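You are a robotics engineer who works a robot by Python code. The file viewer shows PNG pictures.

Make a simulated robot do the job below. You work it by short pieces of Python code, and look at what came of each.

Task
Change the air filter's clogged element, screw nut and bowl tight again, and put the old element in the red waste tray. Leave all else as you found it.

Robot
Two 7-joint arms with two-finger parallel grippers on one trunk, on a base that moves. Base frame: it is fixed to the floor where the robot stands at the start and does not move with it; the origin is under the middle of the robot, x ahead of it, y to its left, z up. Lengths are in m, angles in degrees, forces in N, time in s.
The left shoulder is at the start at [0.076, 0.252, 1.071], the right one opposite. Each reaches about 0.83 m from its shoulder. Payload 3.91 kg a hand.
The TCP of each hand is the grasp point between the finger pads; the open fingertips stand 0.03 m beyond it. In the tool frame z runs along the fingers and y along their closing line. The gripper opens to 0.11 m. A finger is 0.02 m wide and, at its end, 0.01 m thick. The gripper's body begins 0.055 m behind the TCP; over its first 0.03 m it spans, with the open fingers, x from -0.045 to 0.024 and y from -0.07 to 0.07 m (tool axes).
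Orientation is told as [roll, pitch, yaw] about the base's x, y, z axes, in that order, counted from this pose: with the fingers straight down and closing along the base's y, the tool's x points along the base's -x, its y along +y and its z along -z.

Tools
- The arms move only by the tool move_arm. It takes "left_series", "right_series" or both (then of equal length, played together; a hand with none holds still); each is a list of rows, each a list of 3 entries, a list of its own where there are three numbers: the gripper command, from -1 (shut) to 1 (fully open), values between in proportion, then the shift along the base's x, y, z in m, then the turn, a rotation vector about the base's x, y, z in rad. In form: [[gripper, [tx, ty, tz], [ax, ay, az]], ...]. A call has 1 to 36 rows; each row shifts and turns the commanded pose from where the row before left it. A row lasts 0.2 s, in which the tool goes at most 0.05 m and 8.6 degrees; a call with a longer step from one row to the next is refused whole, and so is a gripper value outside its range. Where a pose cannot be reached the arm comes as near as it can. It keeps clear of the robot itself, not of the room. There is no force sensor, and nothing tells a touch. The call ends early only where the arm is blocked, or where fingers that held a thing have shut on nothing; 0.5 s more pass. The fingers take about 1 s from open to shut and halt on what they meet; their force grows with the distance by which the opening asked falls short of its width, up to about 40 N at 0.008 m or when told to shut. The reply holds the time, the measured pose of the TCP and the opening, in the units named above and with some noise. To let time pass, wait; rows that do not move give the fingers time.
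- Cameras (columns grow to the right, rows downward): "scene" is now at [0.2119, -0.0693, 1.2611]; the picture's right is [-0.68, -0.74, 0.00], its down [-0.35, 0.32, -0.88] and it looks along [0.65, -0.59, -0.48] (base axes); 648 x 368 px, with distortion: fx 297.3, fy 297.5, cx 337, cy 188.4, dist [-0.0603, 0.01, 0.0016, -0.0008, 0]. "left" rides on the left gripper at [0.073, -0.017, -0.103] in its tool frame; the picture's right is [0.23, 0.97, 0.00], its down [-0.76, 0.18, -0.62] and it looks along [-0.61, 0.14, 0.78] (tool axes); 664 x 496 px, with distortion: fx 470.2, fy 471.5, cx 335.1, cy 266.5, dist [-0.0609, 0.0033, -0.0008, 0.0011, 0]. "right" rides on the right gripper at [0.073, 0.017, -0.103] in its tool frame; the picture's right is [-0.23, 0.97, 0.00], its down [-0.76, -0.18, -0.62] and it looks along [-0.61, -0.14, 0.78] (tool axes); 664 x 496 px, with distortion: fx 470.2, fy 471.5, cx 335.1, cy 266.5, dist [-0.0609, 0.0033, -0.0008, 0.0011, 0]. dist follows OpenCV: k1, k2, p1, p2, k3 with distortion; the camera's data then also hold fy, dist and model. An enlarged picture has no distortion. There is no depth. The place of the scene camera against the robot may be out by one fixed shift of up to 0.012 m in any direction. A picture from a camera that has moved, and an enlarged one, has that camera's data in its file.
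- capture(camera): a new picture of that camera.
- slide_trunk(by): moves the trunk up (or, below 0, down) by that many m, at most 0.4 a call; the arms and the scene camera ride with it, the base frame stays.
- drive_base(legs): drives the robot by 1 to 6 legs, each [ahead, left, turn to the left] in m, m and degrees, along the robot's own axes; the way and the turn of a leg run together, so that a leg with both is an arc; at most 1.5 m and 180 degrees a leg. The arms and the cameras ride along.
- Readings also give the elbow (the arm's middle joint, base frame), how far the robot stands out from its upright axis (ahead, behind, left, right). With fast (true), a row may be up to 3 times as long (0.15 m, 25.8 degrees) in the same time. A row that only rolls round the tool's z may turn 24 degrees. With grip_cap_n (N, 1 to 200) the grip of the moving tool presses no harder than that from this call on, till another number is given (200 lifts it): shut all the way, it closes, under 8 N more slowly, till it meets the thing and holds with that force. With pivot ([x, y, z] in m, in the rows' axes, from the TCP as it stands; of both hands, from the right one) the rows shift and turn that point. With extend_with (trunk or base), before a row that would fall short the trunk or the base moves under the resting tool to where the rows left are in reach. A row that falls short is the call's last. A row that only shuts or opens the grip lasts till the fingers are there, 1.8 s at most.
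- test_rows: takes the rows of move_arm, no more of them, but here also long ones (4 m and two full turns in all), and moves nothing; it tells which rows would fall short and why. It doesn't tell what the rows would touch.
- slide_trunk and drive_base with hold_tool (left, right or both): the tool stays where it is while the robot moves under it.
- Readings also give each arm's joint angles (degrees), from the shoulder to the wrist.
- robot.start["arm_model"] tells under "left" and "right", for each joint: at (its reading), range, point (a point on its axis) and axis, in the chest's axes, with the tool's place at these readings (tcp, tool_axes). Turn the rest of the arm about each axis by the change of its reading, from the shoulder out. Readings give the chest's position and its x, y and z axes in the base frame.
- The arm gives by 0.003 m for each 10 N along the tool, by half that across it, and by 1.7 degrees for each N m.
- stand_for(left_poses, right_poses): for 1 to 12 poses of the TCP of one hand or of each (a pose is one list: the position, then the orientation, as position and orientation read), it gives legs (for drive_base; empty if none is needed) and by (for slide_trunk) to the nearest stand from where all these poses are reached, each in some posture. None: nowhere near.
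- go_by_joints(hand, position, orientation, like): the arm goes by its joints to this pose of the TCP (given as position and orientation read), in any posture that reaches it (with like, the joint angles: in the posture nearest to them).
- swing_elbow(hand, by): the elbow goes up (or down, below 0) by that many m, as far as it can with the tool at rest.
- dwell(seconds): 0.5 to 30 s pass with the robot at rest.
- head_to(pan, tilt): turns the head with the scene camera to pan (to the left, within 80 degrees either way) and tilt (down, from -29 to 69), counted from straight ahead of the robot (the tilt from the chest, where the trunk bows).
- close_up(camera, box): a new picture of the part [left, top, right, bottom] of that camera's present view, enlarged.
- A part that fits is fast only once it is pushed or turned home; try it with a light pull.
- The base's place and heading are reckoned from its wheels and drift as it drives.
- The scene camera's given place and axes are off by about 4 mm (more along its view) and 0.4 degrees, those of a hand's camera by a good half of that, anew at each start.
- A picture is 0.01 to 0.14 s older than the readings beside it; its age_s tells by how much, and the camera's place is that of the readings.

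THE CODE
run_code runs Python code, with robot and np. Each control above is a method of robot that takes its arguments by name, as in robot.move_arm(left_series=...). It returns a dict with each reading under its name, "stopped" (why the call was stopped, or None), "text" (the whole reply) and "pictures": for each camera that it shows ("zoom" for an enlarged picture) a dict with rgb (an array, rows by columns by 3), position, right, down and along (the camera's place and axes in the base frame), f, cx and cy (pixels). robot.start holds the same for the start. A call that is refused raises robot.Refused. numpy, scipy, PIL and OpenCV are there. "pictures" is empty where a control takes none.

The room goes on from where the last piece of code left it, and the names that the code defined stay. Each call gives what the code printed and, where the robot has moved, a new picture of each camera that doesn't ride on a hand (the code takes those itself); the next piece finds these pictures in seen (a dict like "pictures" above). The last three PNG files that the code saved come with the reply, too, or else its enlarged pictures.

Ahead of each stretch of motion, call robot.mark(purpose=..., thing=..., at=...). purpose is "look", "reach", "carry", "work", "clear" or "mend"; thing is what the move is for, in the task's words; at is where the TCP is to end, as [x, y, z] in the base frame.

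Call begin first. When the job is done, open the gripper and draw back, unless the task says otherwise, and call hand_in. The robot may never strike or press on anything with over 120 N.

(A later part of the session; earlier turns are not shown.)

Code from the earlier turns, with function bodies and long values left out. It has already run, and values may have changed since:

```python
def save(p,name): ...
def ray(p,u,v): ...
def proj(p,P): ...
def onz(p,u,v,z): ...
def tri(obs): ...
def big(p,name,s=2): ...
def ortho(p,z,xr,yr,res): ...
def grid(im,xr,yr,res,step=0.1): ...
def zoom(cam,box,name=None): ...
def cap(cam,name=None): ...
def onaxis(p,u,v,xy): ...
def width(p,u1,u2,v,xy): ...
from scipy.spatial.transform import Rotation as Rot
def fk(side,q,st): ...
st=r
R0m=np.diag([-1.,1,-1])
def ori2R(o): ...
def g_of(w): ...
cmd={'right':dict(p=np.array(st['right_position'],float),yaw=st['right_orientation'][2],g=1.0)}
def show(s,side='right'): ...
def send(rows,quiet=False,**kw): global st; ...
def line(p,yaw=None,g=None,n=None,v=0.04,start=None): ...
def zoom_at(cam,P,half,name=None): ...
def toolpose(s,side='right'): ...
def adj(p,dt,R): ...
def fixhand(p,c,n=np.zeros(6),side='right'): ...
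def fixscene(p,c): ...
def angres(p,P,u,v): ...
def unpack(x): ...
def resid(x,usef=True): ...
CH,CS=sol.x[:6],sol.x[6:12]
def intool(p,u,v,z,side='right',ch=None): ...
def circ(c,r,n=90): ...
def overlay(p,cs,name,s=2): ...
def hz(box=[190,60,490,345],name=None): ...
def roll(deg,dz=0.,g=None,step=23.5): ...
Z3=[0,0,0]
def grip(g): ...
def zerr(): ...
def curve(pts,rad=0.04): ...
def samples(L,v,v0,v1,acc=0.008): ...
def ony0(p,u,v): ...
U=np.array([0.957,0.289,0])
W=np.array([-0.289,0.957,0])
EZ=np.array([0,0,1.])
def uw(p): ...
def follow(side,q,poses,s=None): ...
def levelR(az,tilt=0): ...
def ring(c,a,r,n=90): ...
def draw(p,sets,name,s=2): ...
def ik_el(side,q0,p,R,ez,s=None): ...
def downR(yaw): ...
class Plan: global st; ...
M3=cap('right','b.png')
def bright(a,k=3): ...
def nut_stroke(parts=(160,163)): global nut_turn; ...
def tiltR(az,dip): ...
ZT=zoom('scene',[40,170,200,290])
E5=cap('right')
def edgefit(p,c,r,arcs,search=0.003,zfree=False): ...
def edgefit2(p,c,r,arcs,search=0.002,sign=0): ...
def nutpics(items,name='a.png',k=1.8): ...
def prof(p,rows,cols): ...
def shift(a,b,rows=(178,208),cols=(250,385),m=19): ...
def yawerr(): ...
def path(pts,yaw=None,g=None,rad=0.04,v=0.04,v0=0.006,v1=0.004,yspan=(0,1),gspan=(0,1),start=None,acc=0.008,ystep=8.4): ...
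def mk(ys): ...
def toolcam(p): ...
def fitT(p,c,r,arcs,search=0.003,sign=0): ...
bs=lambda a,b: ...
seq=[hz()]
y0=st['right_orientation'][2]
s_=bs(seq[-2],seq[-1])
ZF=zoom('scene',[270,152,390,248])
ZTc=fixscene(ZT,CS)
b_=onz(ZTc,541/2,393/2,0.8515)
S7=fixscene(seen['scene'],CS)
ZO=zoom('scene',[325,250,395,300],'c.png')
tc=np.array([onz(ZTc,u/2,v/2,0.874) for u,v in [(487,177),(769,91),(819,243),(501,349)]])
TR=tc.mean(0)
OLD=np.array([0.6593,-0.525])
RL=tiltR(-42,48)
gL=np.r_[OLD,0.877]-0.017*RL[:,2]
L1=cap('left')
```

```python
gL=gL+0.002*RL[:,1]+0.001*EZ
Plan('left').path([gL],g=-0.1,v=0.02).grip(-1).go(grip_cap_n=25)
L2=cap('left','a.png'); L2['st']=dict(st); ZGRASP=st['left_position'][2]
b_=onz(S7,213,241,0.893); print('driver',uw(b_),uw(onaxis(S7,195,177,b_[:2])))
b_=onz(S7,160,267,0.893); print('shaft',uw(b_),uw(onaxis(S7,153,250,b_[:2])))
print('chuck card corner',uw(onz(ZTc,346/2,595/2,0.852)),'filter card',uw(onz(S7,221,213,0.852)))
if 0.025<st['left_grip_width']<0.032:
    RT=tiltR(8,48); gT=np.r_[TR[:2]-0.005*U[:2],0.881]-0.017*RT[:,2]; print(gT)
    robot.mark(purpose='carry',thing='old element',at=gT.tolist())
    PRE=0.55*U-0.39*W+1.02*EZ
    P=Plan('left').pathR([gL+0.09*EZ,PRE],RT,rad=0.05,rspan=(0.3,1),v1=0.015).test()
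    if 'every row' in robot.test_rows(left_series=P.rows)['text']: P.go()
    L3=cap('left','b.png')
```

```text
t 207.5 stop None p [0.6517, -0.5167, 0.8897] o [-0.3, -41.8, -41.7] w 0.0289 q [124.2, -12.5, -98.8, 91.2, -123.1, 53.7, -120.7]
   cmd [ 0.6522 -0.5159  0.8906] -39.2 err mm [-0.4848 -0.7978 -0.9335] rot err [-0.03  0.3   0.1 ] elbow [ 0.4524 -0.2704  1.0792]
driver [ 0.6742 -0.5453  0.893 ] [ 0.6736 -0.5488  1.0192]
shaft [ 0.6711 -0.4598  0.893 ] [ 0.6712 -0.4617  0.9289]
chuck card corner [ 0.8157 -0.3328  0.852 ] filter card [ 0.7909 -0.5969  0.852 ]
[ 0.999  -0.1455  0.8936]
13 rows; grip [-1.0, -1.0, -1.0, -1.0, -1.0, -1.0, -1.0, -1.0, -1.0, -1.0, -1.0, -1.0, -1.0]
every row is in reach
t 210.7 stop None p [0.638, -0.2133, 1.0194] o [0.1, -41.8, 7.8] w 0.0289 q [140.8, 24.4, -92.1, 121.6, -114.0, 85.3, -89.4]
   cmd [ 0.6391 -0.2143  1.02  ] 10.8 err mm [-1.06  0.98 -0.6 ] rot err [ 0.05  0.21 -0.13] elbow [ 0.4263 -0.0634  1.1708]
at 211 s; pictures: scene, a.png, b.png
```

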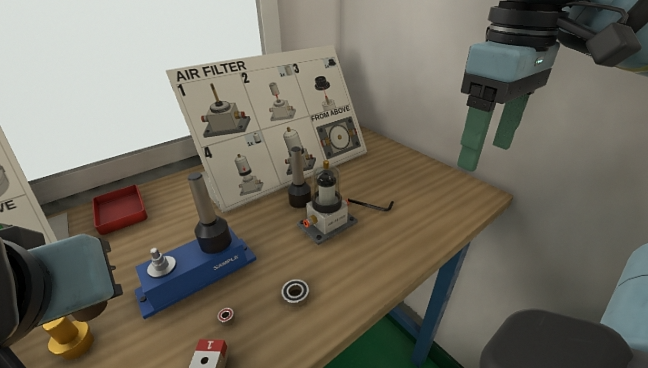

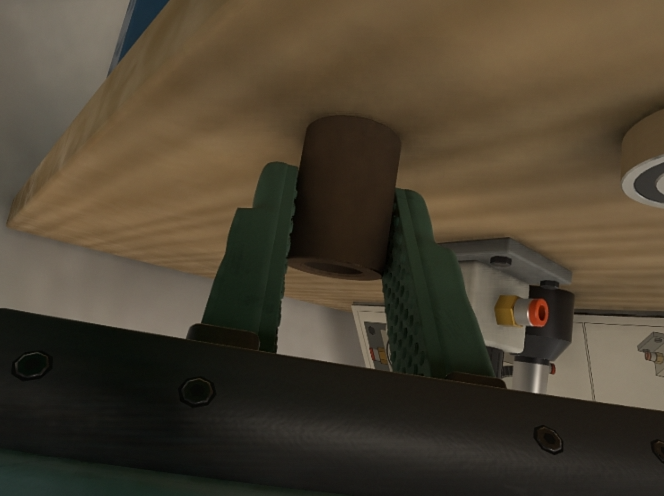

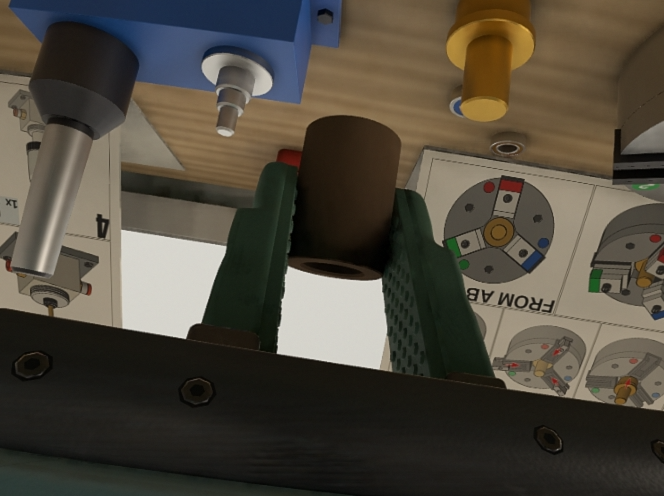

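```python
robot.head_to(pan=-18,tilt=36)
st=robot.drive_base(legs=[[0.19,-0.01,0]]); print(st['text'])
for s_ in ('left','right'):
    t,Rt=toolpose(st,s_); cmd[s_]['p']=t; cmd[s_]['R']=Rt
L4=cap('left','b.png'); L4['st']=dict(st)
S8=fixscene(cap('scene'),CS); draw(S8,[np.vstack([np.linspace(tc[i],tc[(i+1)%4],20) for i in range(4)])],'a.png')
```

```text
t: 213.8
left_position: [0.8268, -0.1696, 1.0193]
left_orientation: [-0.1, -42.0, 7.8]
left_grip_width: 0.0289
left_joint angles: [140.8, 24.3, -92.1, 121.7, -114.3, 85.2, -89.2]
left_elbow: [0.6146, 0.1096, 1.1732]
right_position: [0.8086, -0.6302, 1.1023]
right_orientation: [-0.1, 0.1, 16.7]
right_grip_width: 0.0772
right_joint angles: [5.9, 101.8, 62.3, 118.4, 118.8, -115.0, 43.7]
right_elbow: [0.6515, -0.8556, 1.15]
trunk travel left (down, up): [-0.334, 0.18]
robot x, y, heading: [0.3604, -0.3416, 17.0]
stands out: [0.525, 0.309, 0.42, 0.644]
chest position: [0.419, -0.3263, 1.0812]
chest axes: [[0.814, 0.2458, -0.5263], [-0.2891, 0.9573, -0.0001], [0.5038, 0.1522, 0.8503]]
head pan, tilt: [-18.0, 36.0]
at 214 s; pictures: scene, b.png, a.png
```

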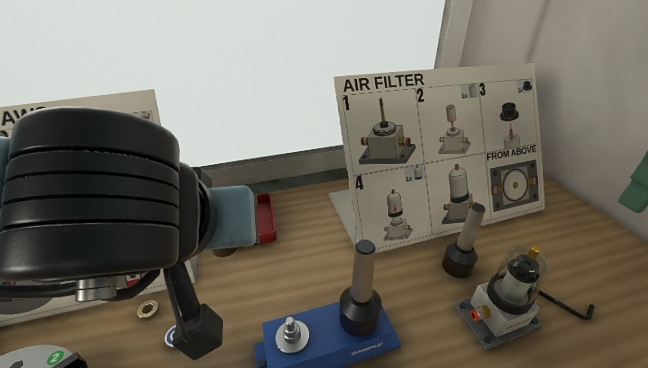

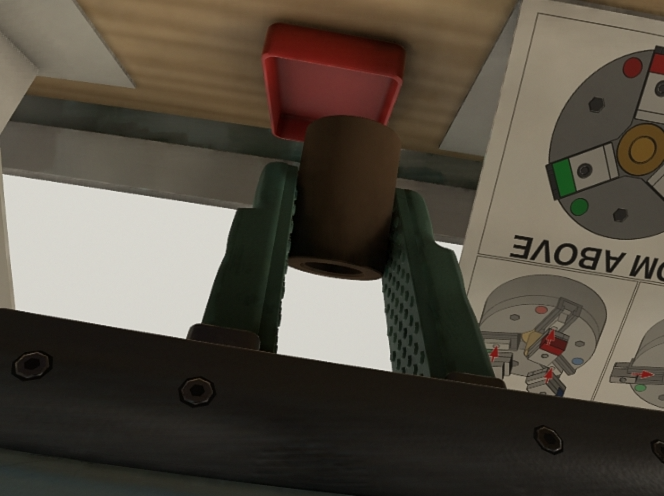

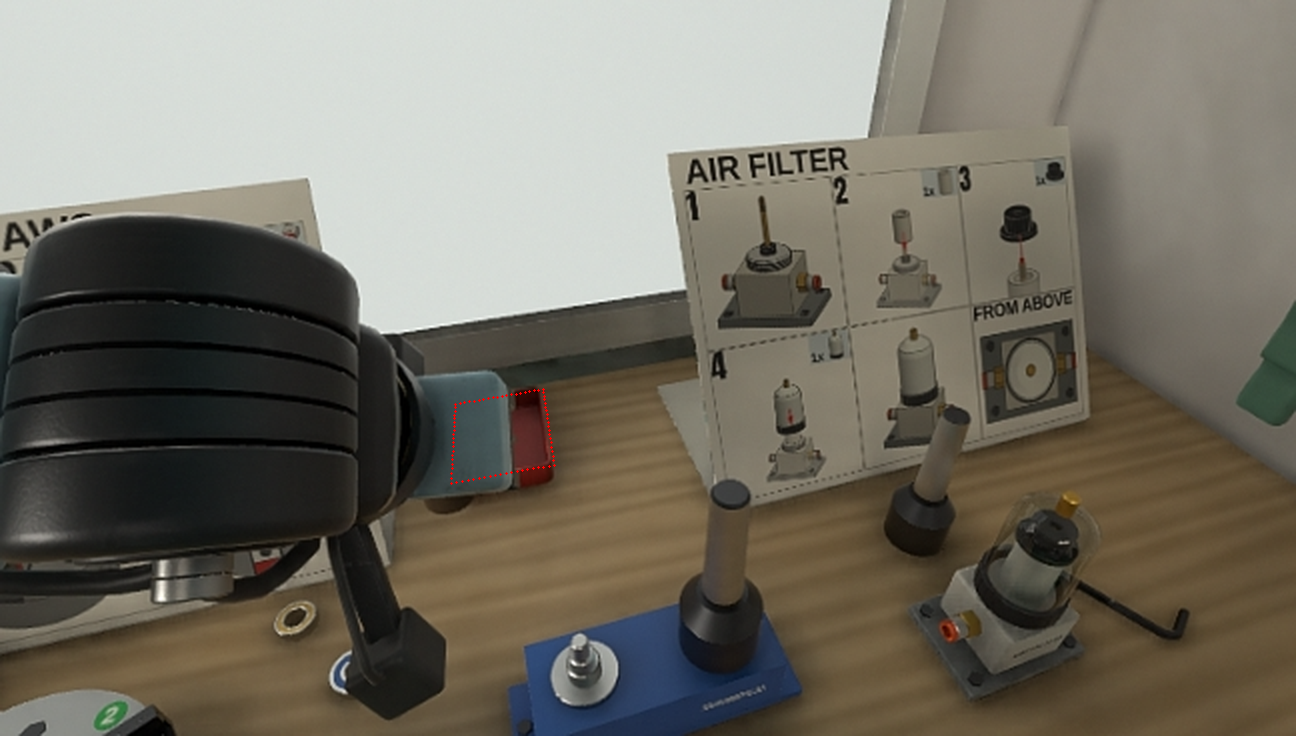

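```python
print('rim',[uw(onz(L4,u,v,0.876)) for u,v in [(263,55),(404,77),(272,136)]],'card',uw(onz(L4,521,0,0.854)))
RT=tiltR(15,48); gT=0.925*U-0.433*W-0.017*RT[:,2]*[1,1,0]; gT[2]=ZGRASP+0.002; print(gT)
robot.mark(purpose='carry',thing='old element',at=gT.tolist())
P=Plan('left').pathR([gT-0.10*U+0.10*EZ,gT+0.065*EZ,gT+0.012*EZ],RT,rad=[0.04,0.03],rspan=(0,0.5),v=0.03)
t=robot.test_rows(left_series=P.rows+[[-1,[0,0,-0.014],Z3]]); print(t['text'])
if 'every row' in t['text']:
    P.go(); L5=cap('left','b.png'); big(zoom('scene',[170,140,340,280]),'a.png')
```

```text
rim [array([ 0.8793, -0.4646,  0.876 ]), array([ 0.881 , -0.3762,  0.876 ]), array([ 0.9954, -0.4726,  0.876 ])] card [ 0.8291 -0.3247  0.854 ]
[ 0.9994 -0.15    0.8917]
every row is in reach
t 216.4 stop None p [0.9993, -0.1481, 0.9047] o [0.0, -42.2, 15.0] w 0.0289 q [126.2, 10.3, -100.9, 81.6, -126.1, 68.7, -99.8]
   cmd [ 0.9994 -0.15    0.9037] 18.0 err mm [-0.0744  1.9001  1.    ] rot err [ 0.05 -0.19  0.  ] elbow [ 0.6563 -0.152   1.0917]
at 216 s; pictures: scene, b.png, a.png
```

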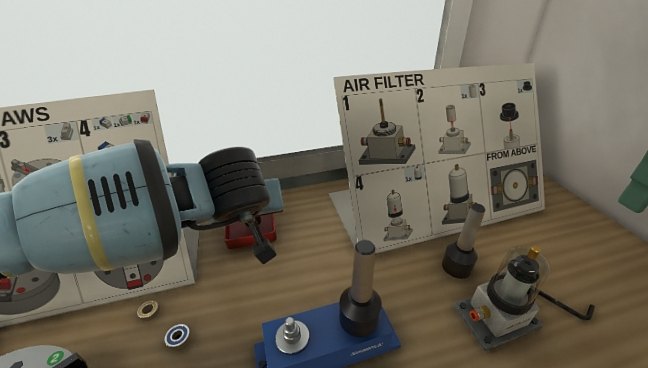

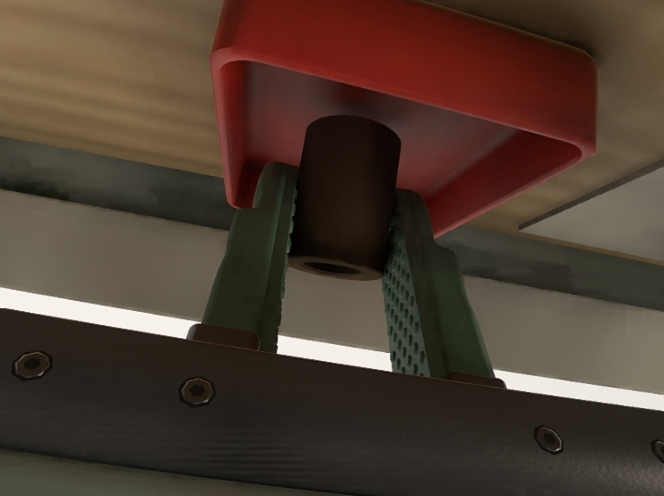

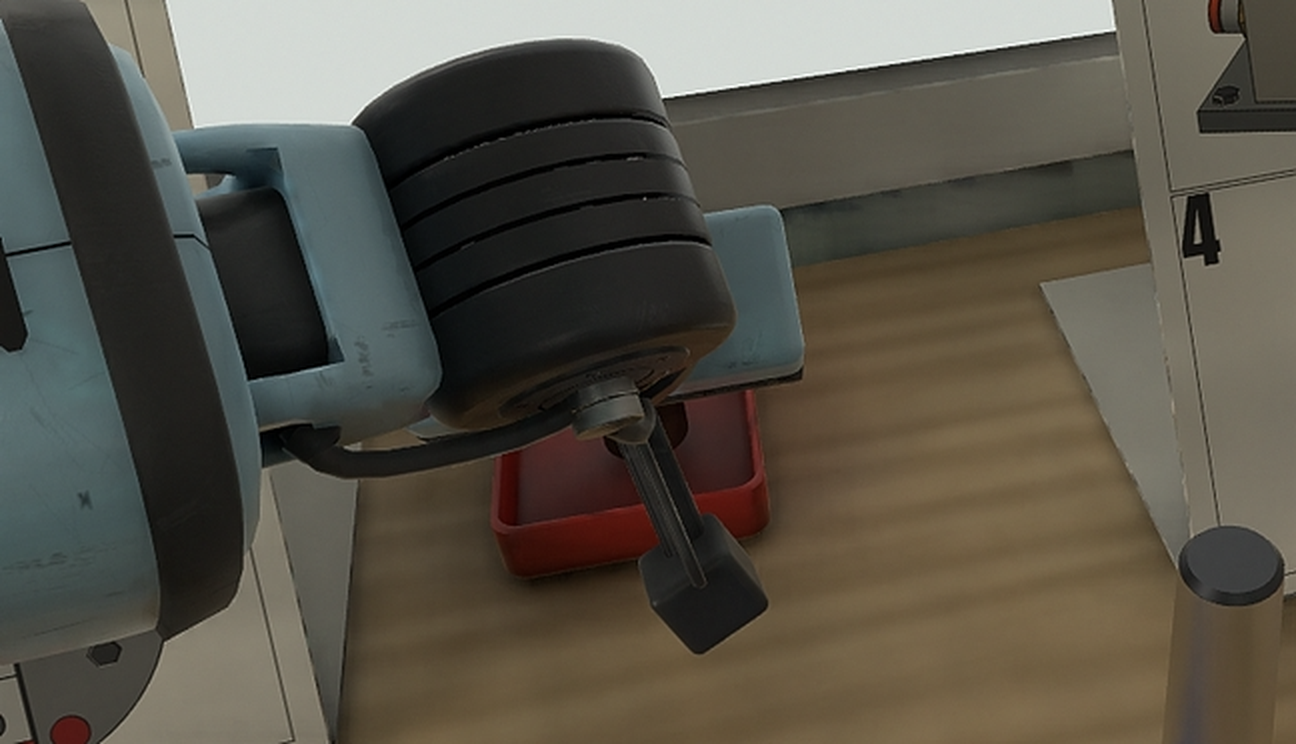

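```python
gT2=gT+0.003*W; gT2[2]=0.890
Plan('left').line(gT2,n=4).go()
L6=cap('left','a.png')
robot.mark(purpose='clear',thing='old element',at=(0.70*U-0.34*W+1.06*EZ).tolist())
Plan('left').grip(-0.2).go(grip_cap_n=200)
L7=cap('left','b.png')
```

```text
t 217.4 stop None p [0.9974, -0.1467, 0.8954] o [-0.1, -42.4, 14.9] w 0.0289 q [125.3, 10.5, -101.5, 81.7, -127.4, 68.0, -99.1]
   cmd [ 0.9985 -0.1471  0.89  ] 18.0 err mm [-1.1074  0.4291  5.4   ] rot err [ 0.03 -0.41 -0.17] elbow [ 0.6548 -0.1493  1.0843]
t 218.1 stop None p [0.9973, -0.1447, 0.8886] o [0.3, -41.8, 15.0] w 0.0439 q [125.0, 10.5, -101.7, 81.4, -127.2, 67.9, -99.4]
   cmd [ 0.9985 -0.1471  0.89  ] 18.0 err mm [-1.2074  2.4291 -1.4   ] rot err [0.16 0.25 0.2 ] elbow [ 0.6572 -0.1502  1.0825]
at 218 s; pictures: scene, a.png, b.png
```

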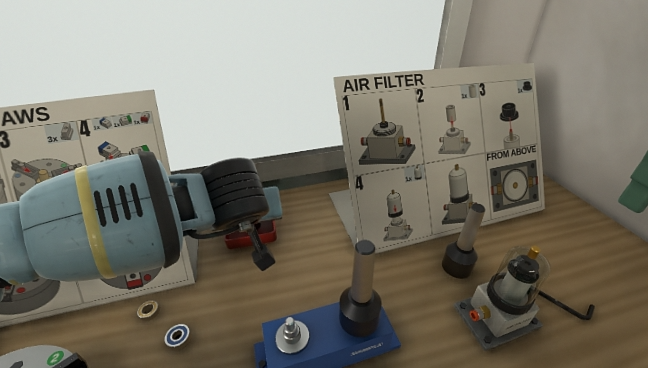

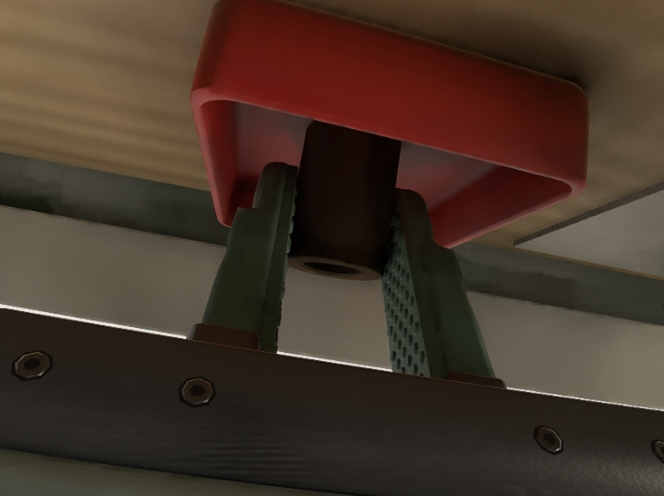

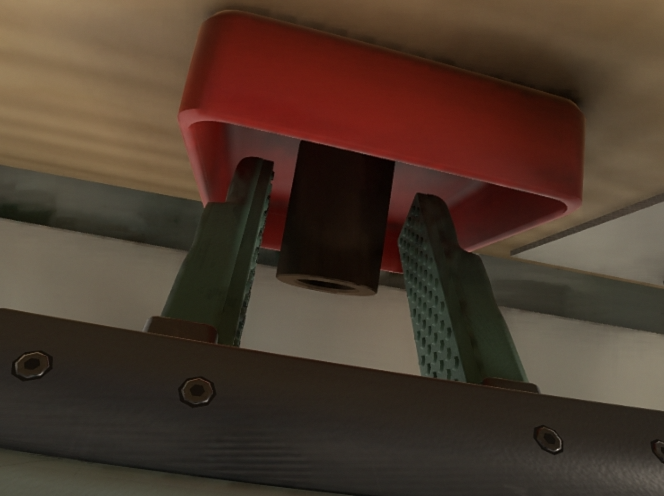

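```python
p0=cmd['left']['p']; END=0.68*U-0.32*W+1.05*EZ
robot.mark(purpose='clear',thing='old element',at=END.tolist())
P=Plan('left').pathR([p0-0.025*U+0.06*EZ,p0-0.13*U+0.125*EZ,END],RT,g=1.0,rad=[0.03,0.05],gspan=(0.5,1),v1=0.015)
t=robot.test_rows(left_series=P.rows); print(t['text'],[round(r_[0],2) for r_ in P.rows])
if 'every row' in t['text']: P.go()
big(cap('scene'),'a.png'); zoom('scene',[195,175,305,260],'b.png'); zoom('scene',[430,230,610,360],'c.png')
```

```text
every row is in reach [-0.2, -0.2, -0.2, -0.2, -0.2, -0.2, 0.0, 0.2, 0.4, 0.6, 0.8, 1.0]
t 220.9 stop None p [0.7422, -0.1073, 1.0494] o [-0.2, -42.4, 14.8] w 0.1101 q [145.3, 37.0, -86.2, 137.6, -105.9, 94.4, -82.1]
   cmd [ 0.7432 -0.1097  1.05  ] 18.0 err mm [-1.04  2.42 -0.6 ] rot err [-0.04 -0.42 -0.33] elbow [ 0.5857 -0.0081  1.185 ]
at 221 s; pictures: scene, a.png, b.png, c.png
```

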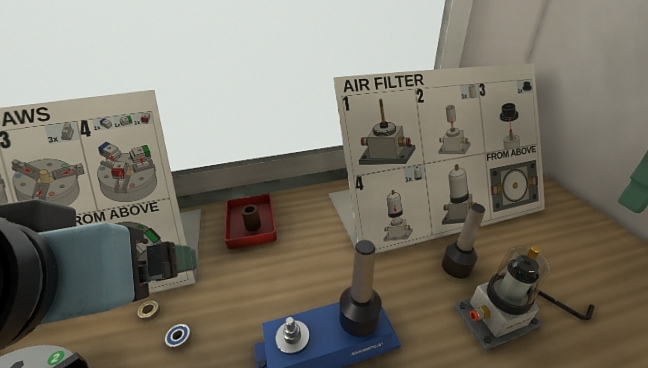

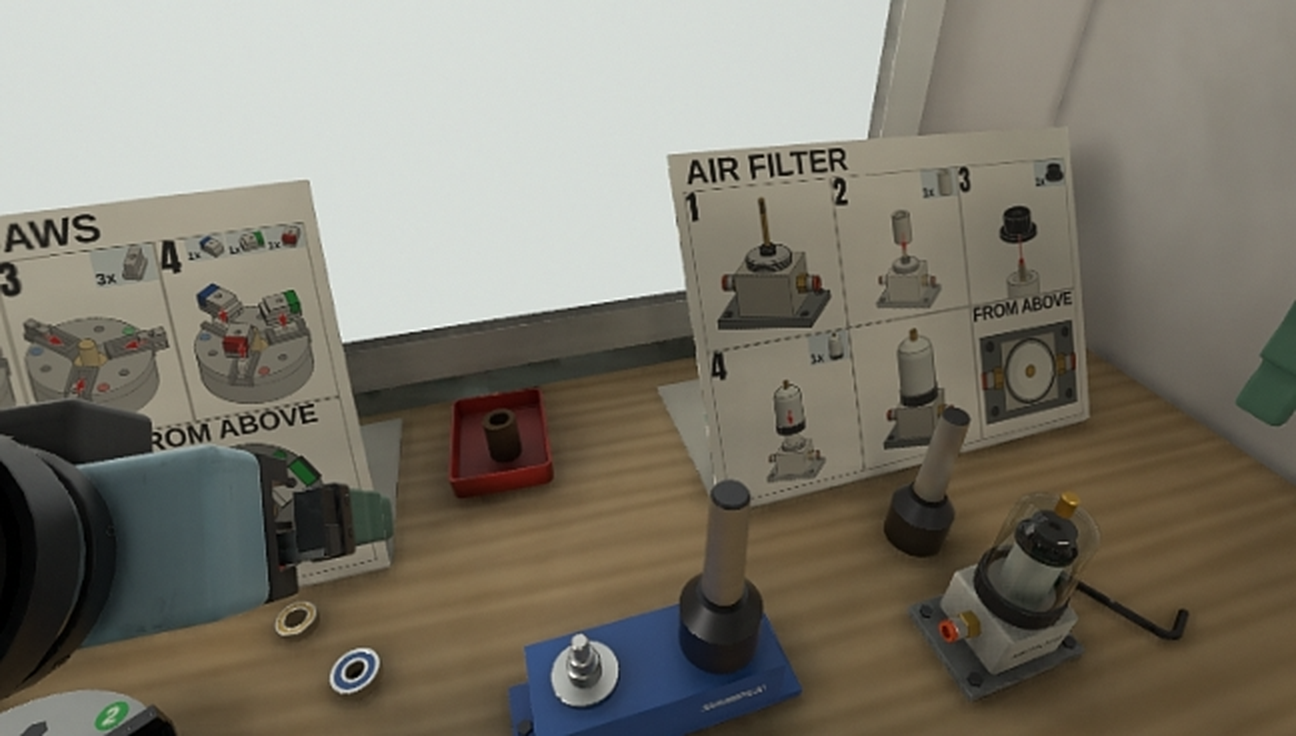

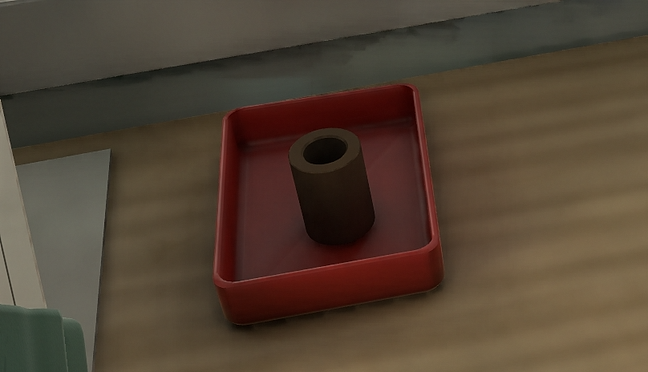

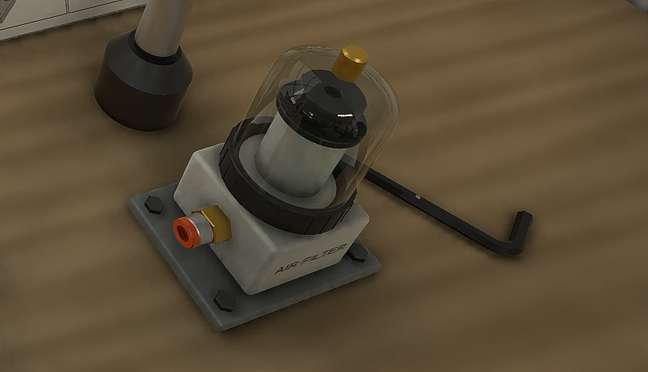

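Request:
hand_in()

```text
Handed in.
```

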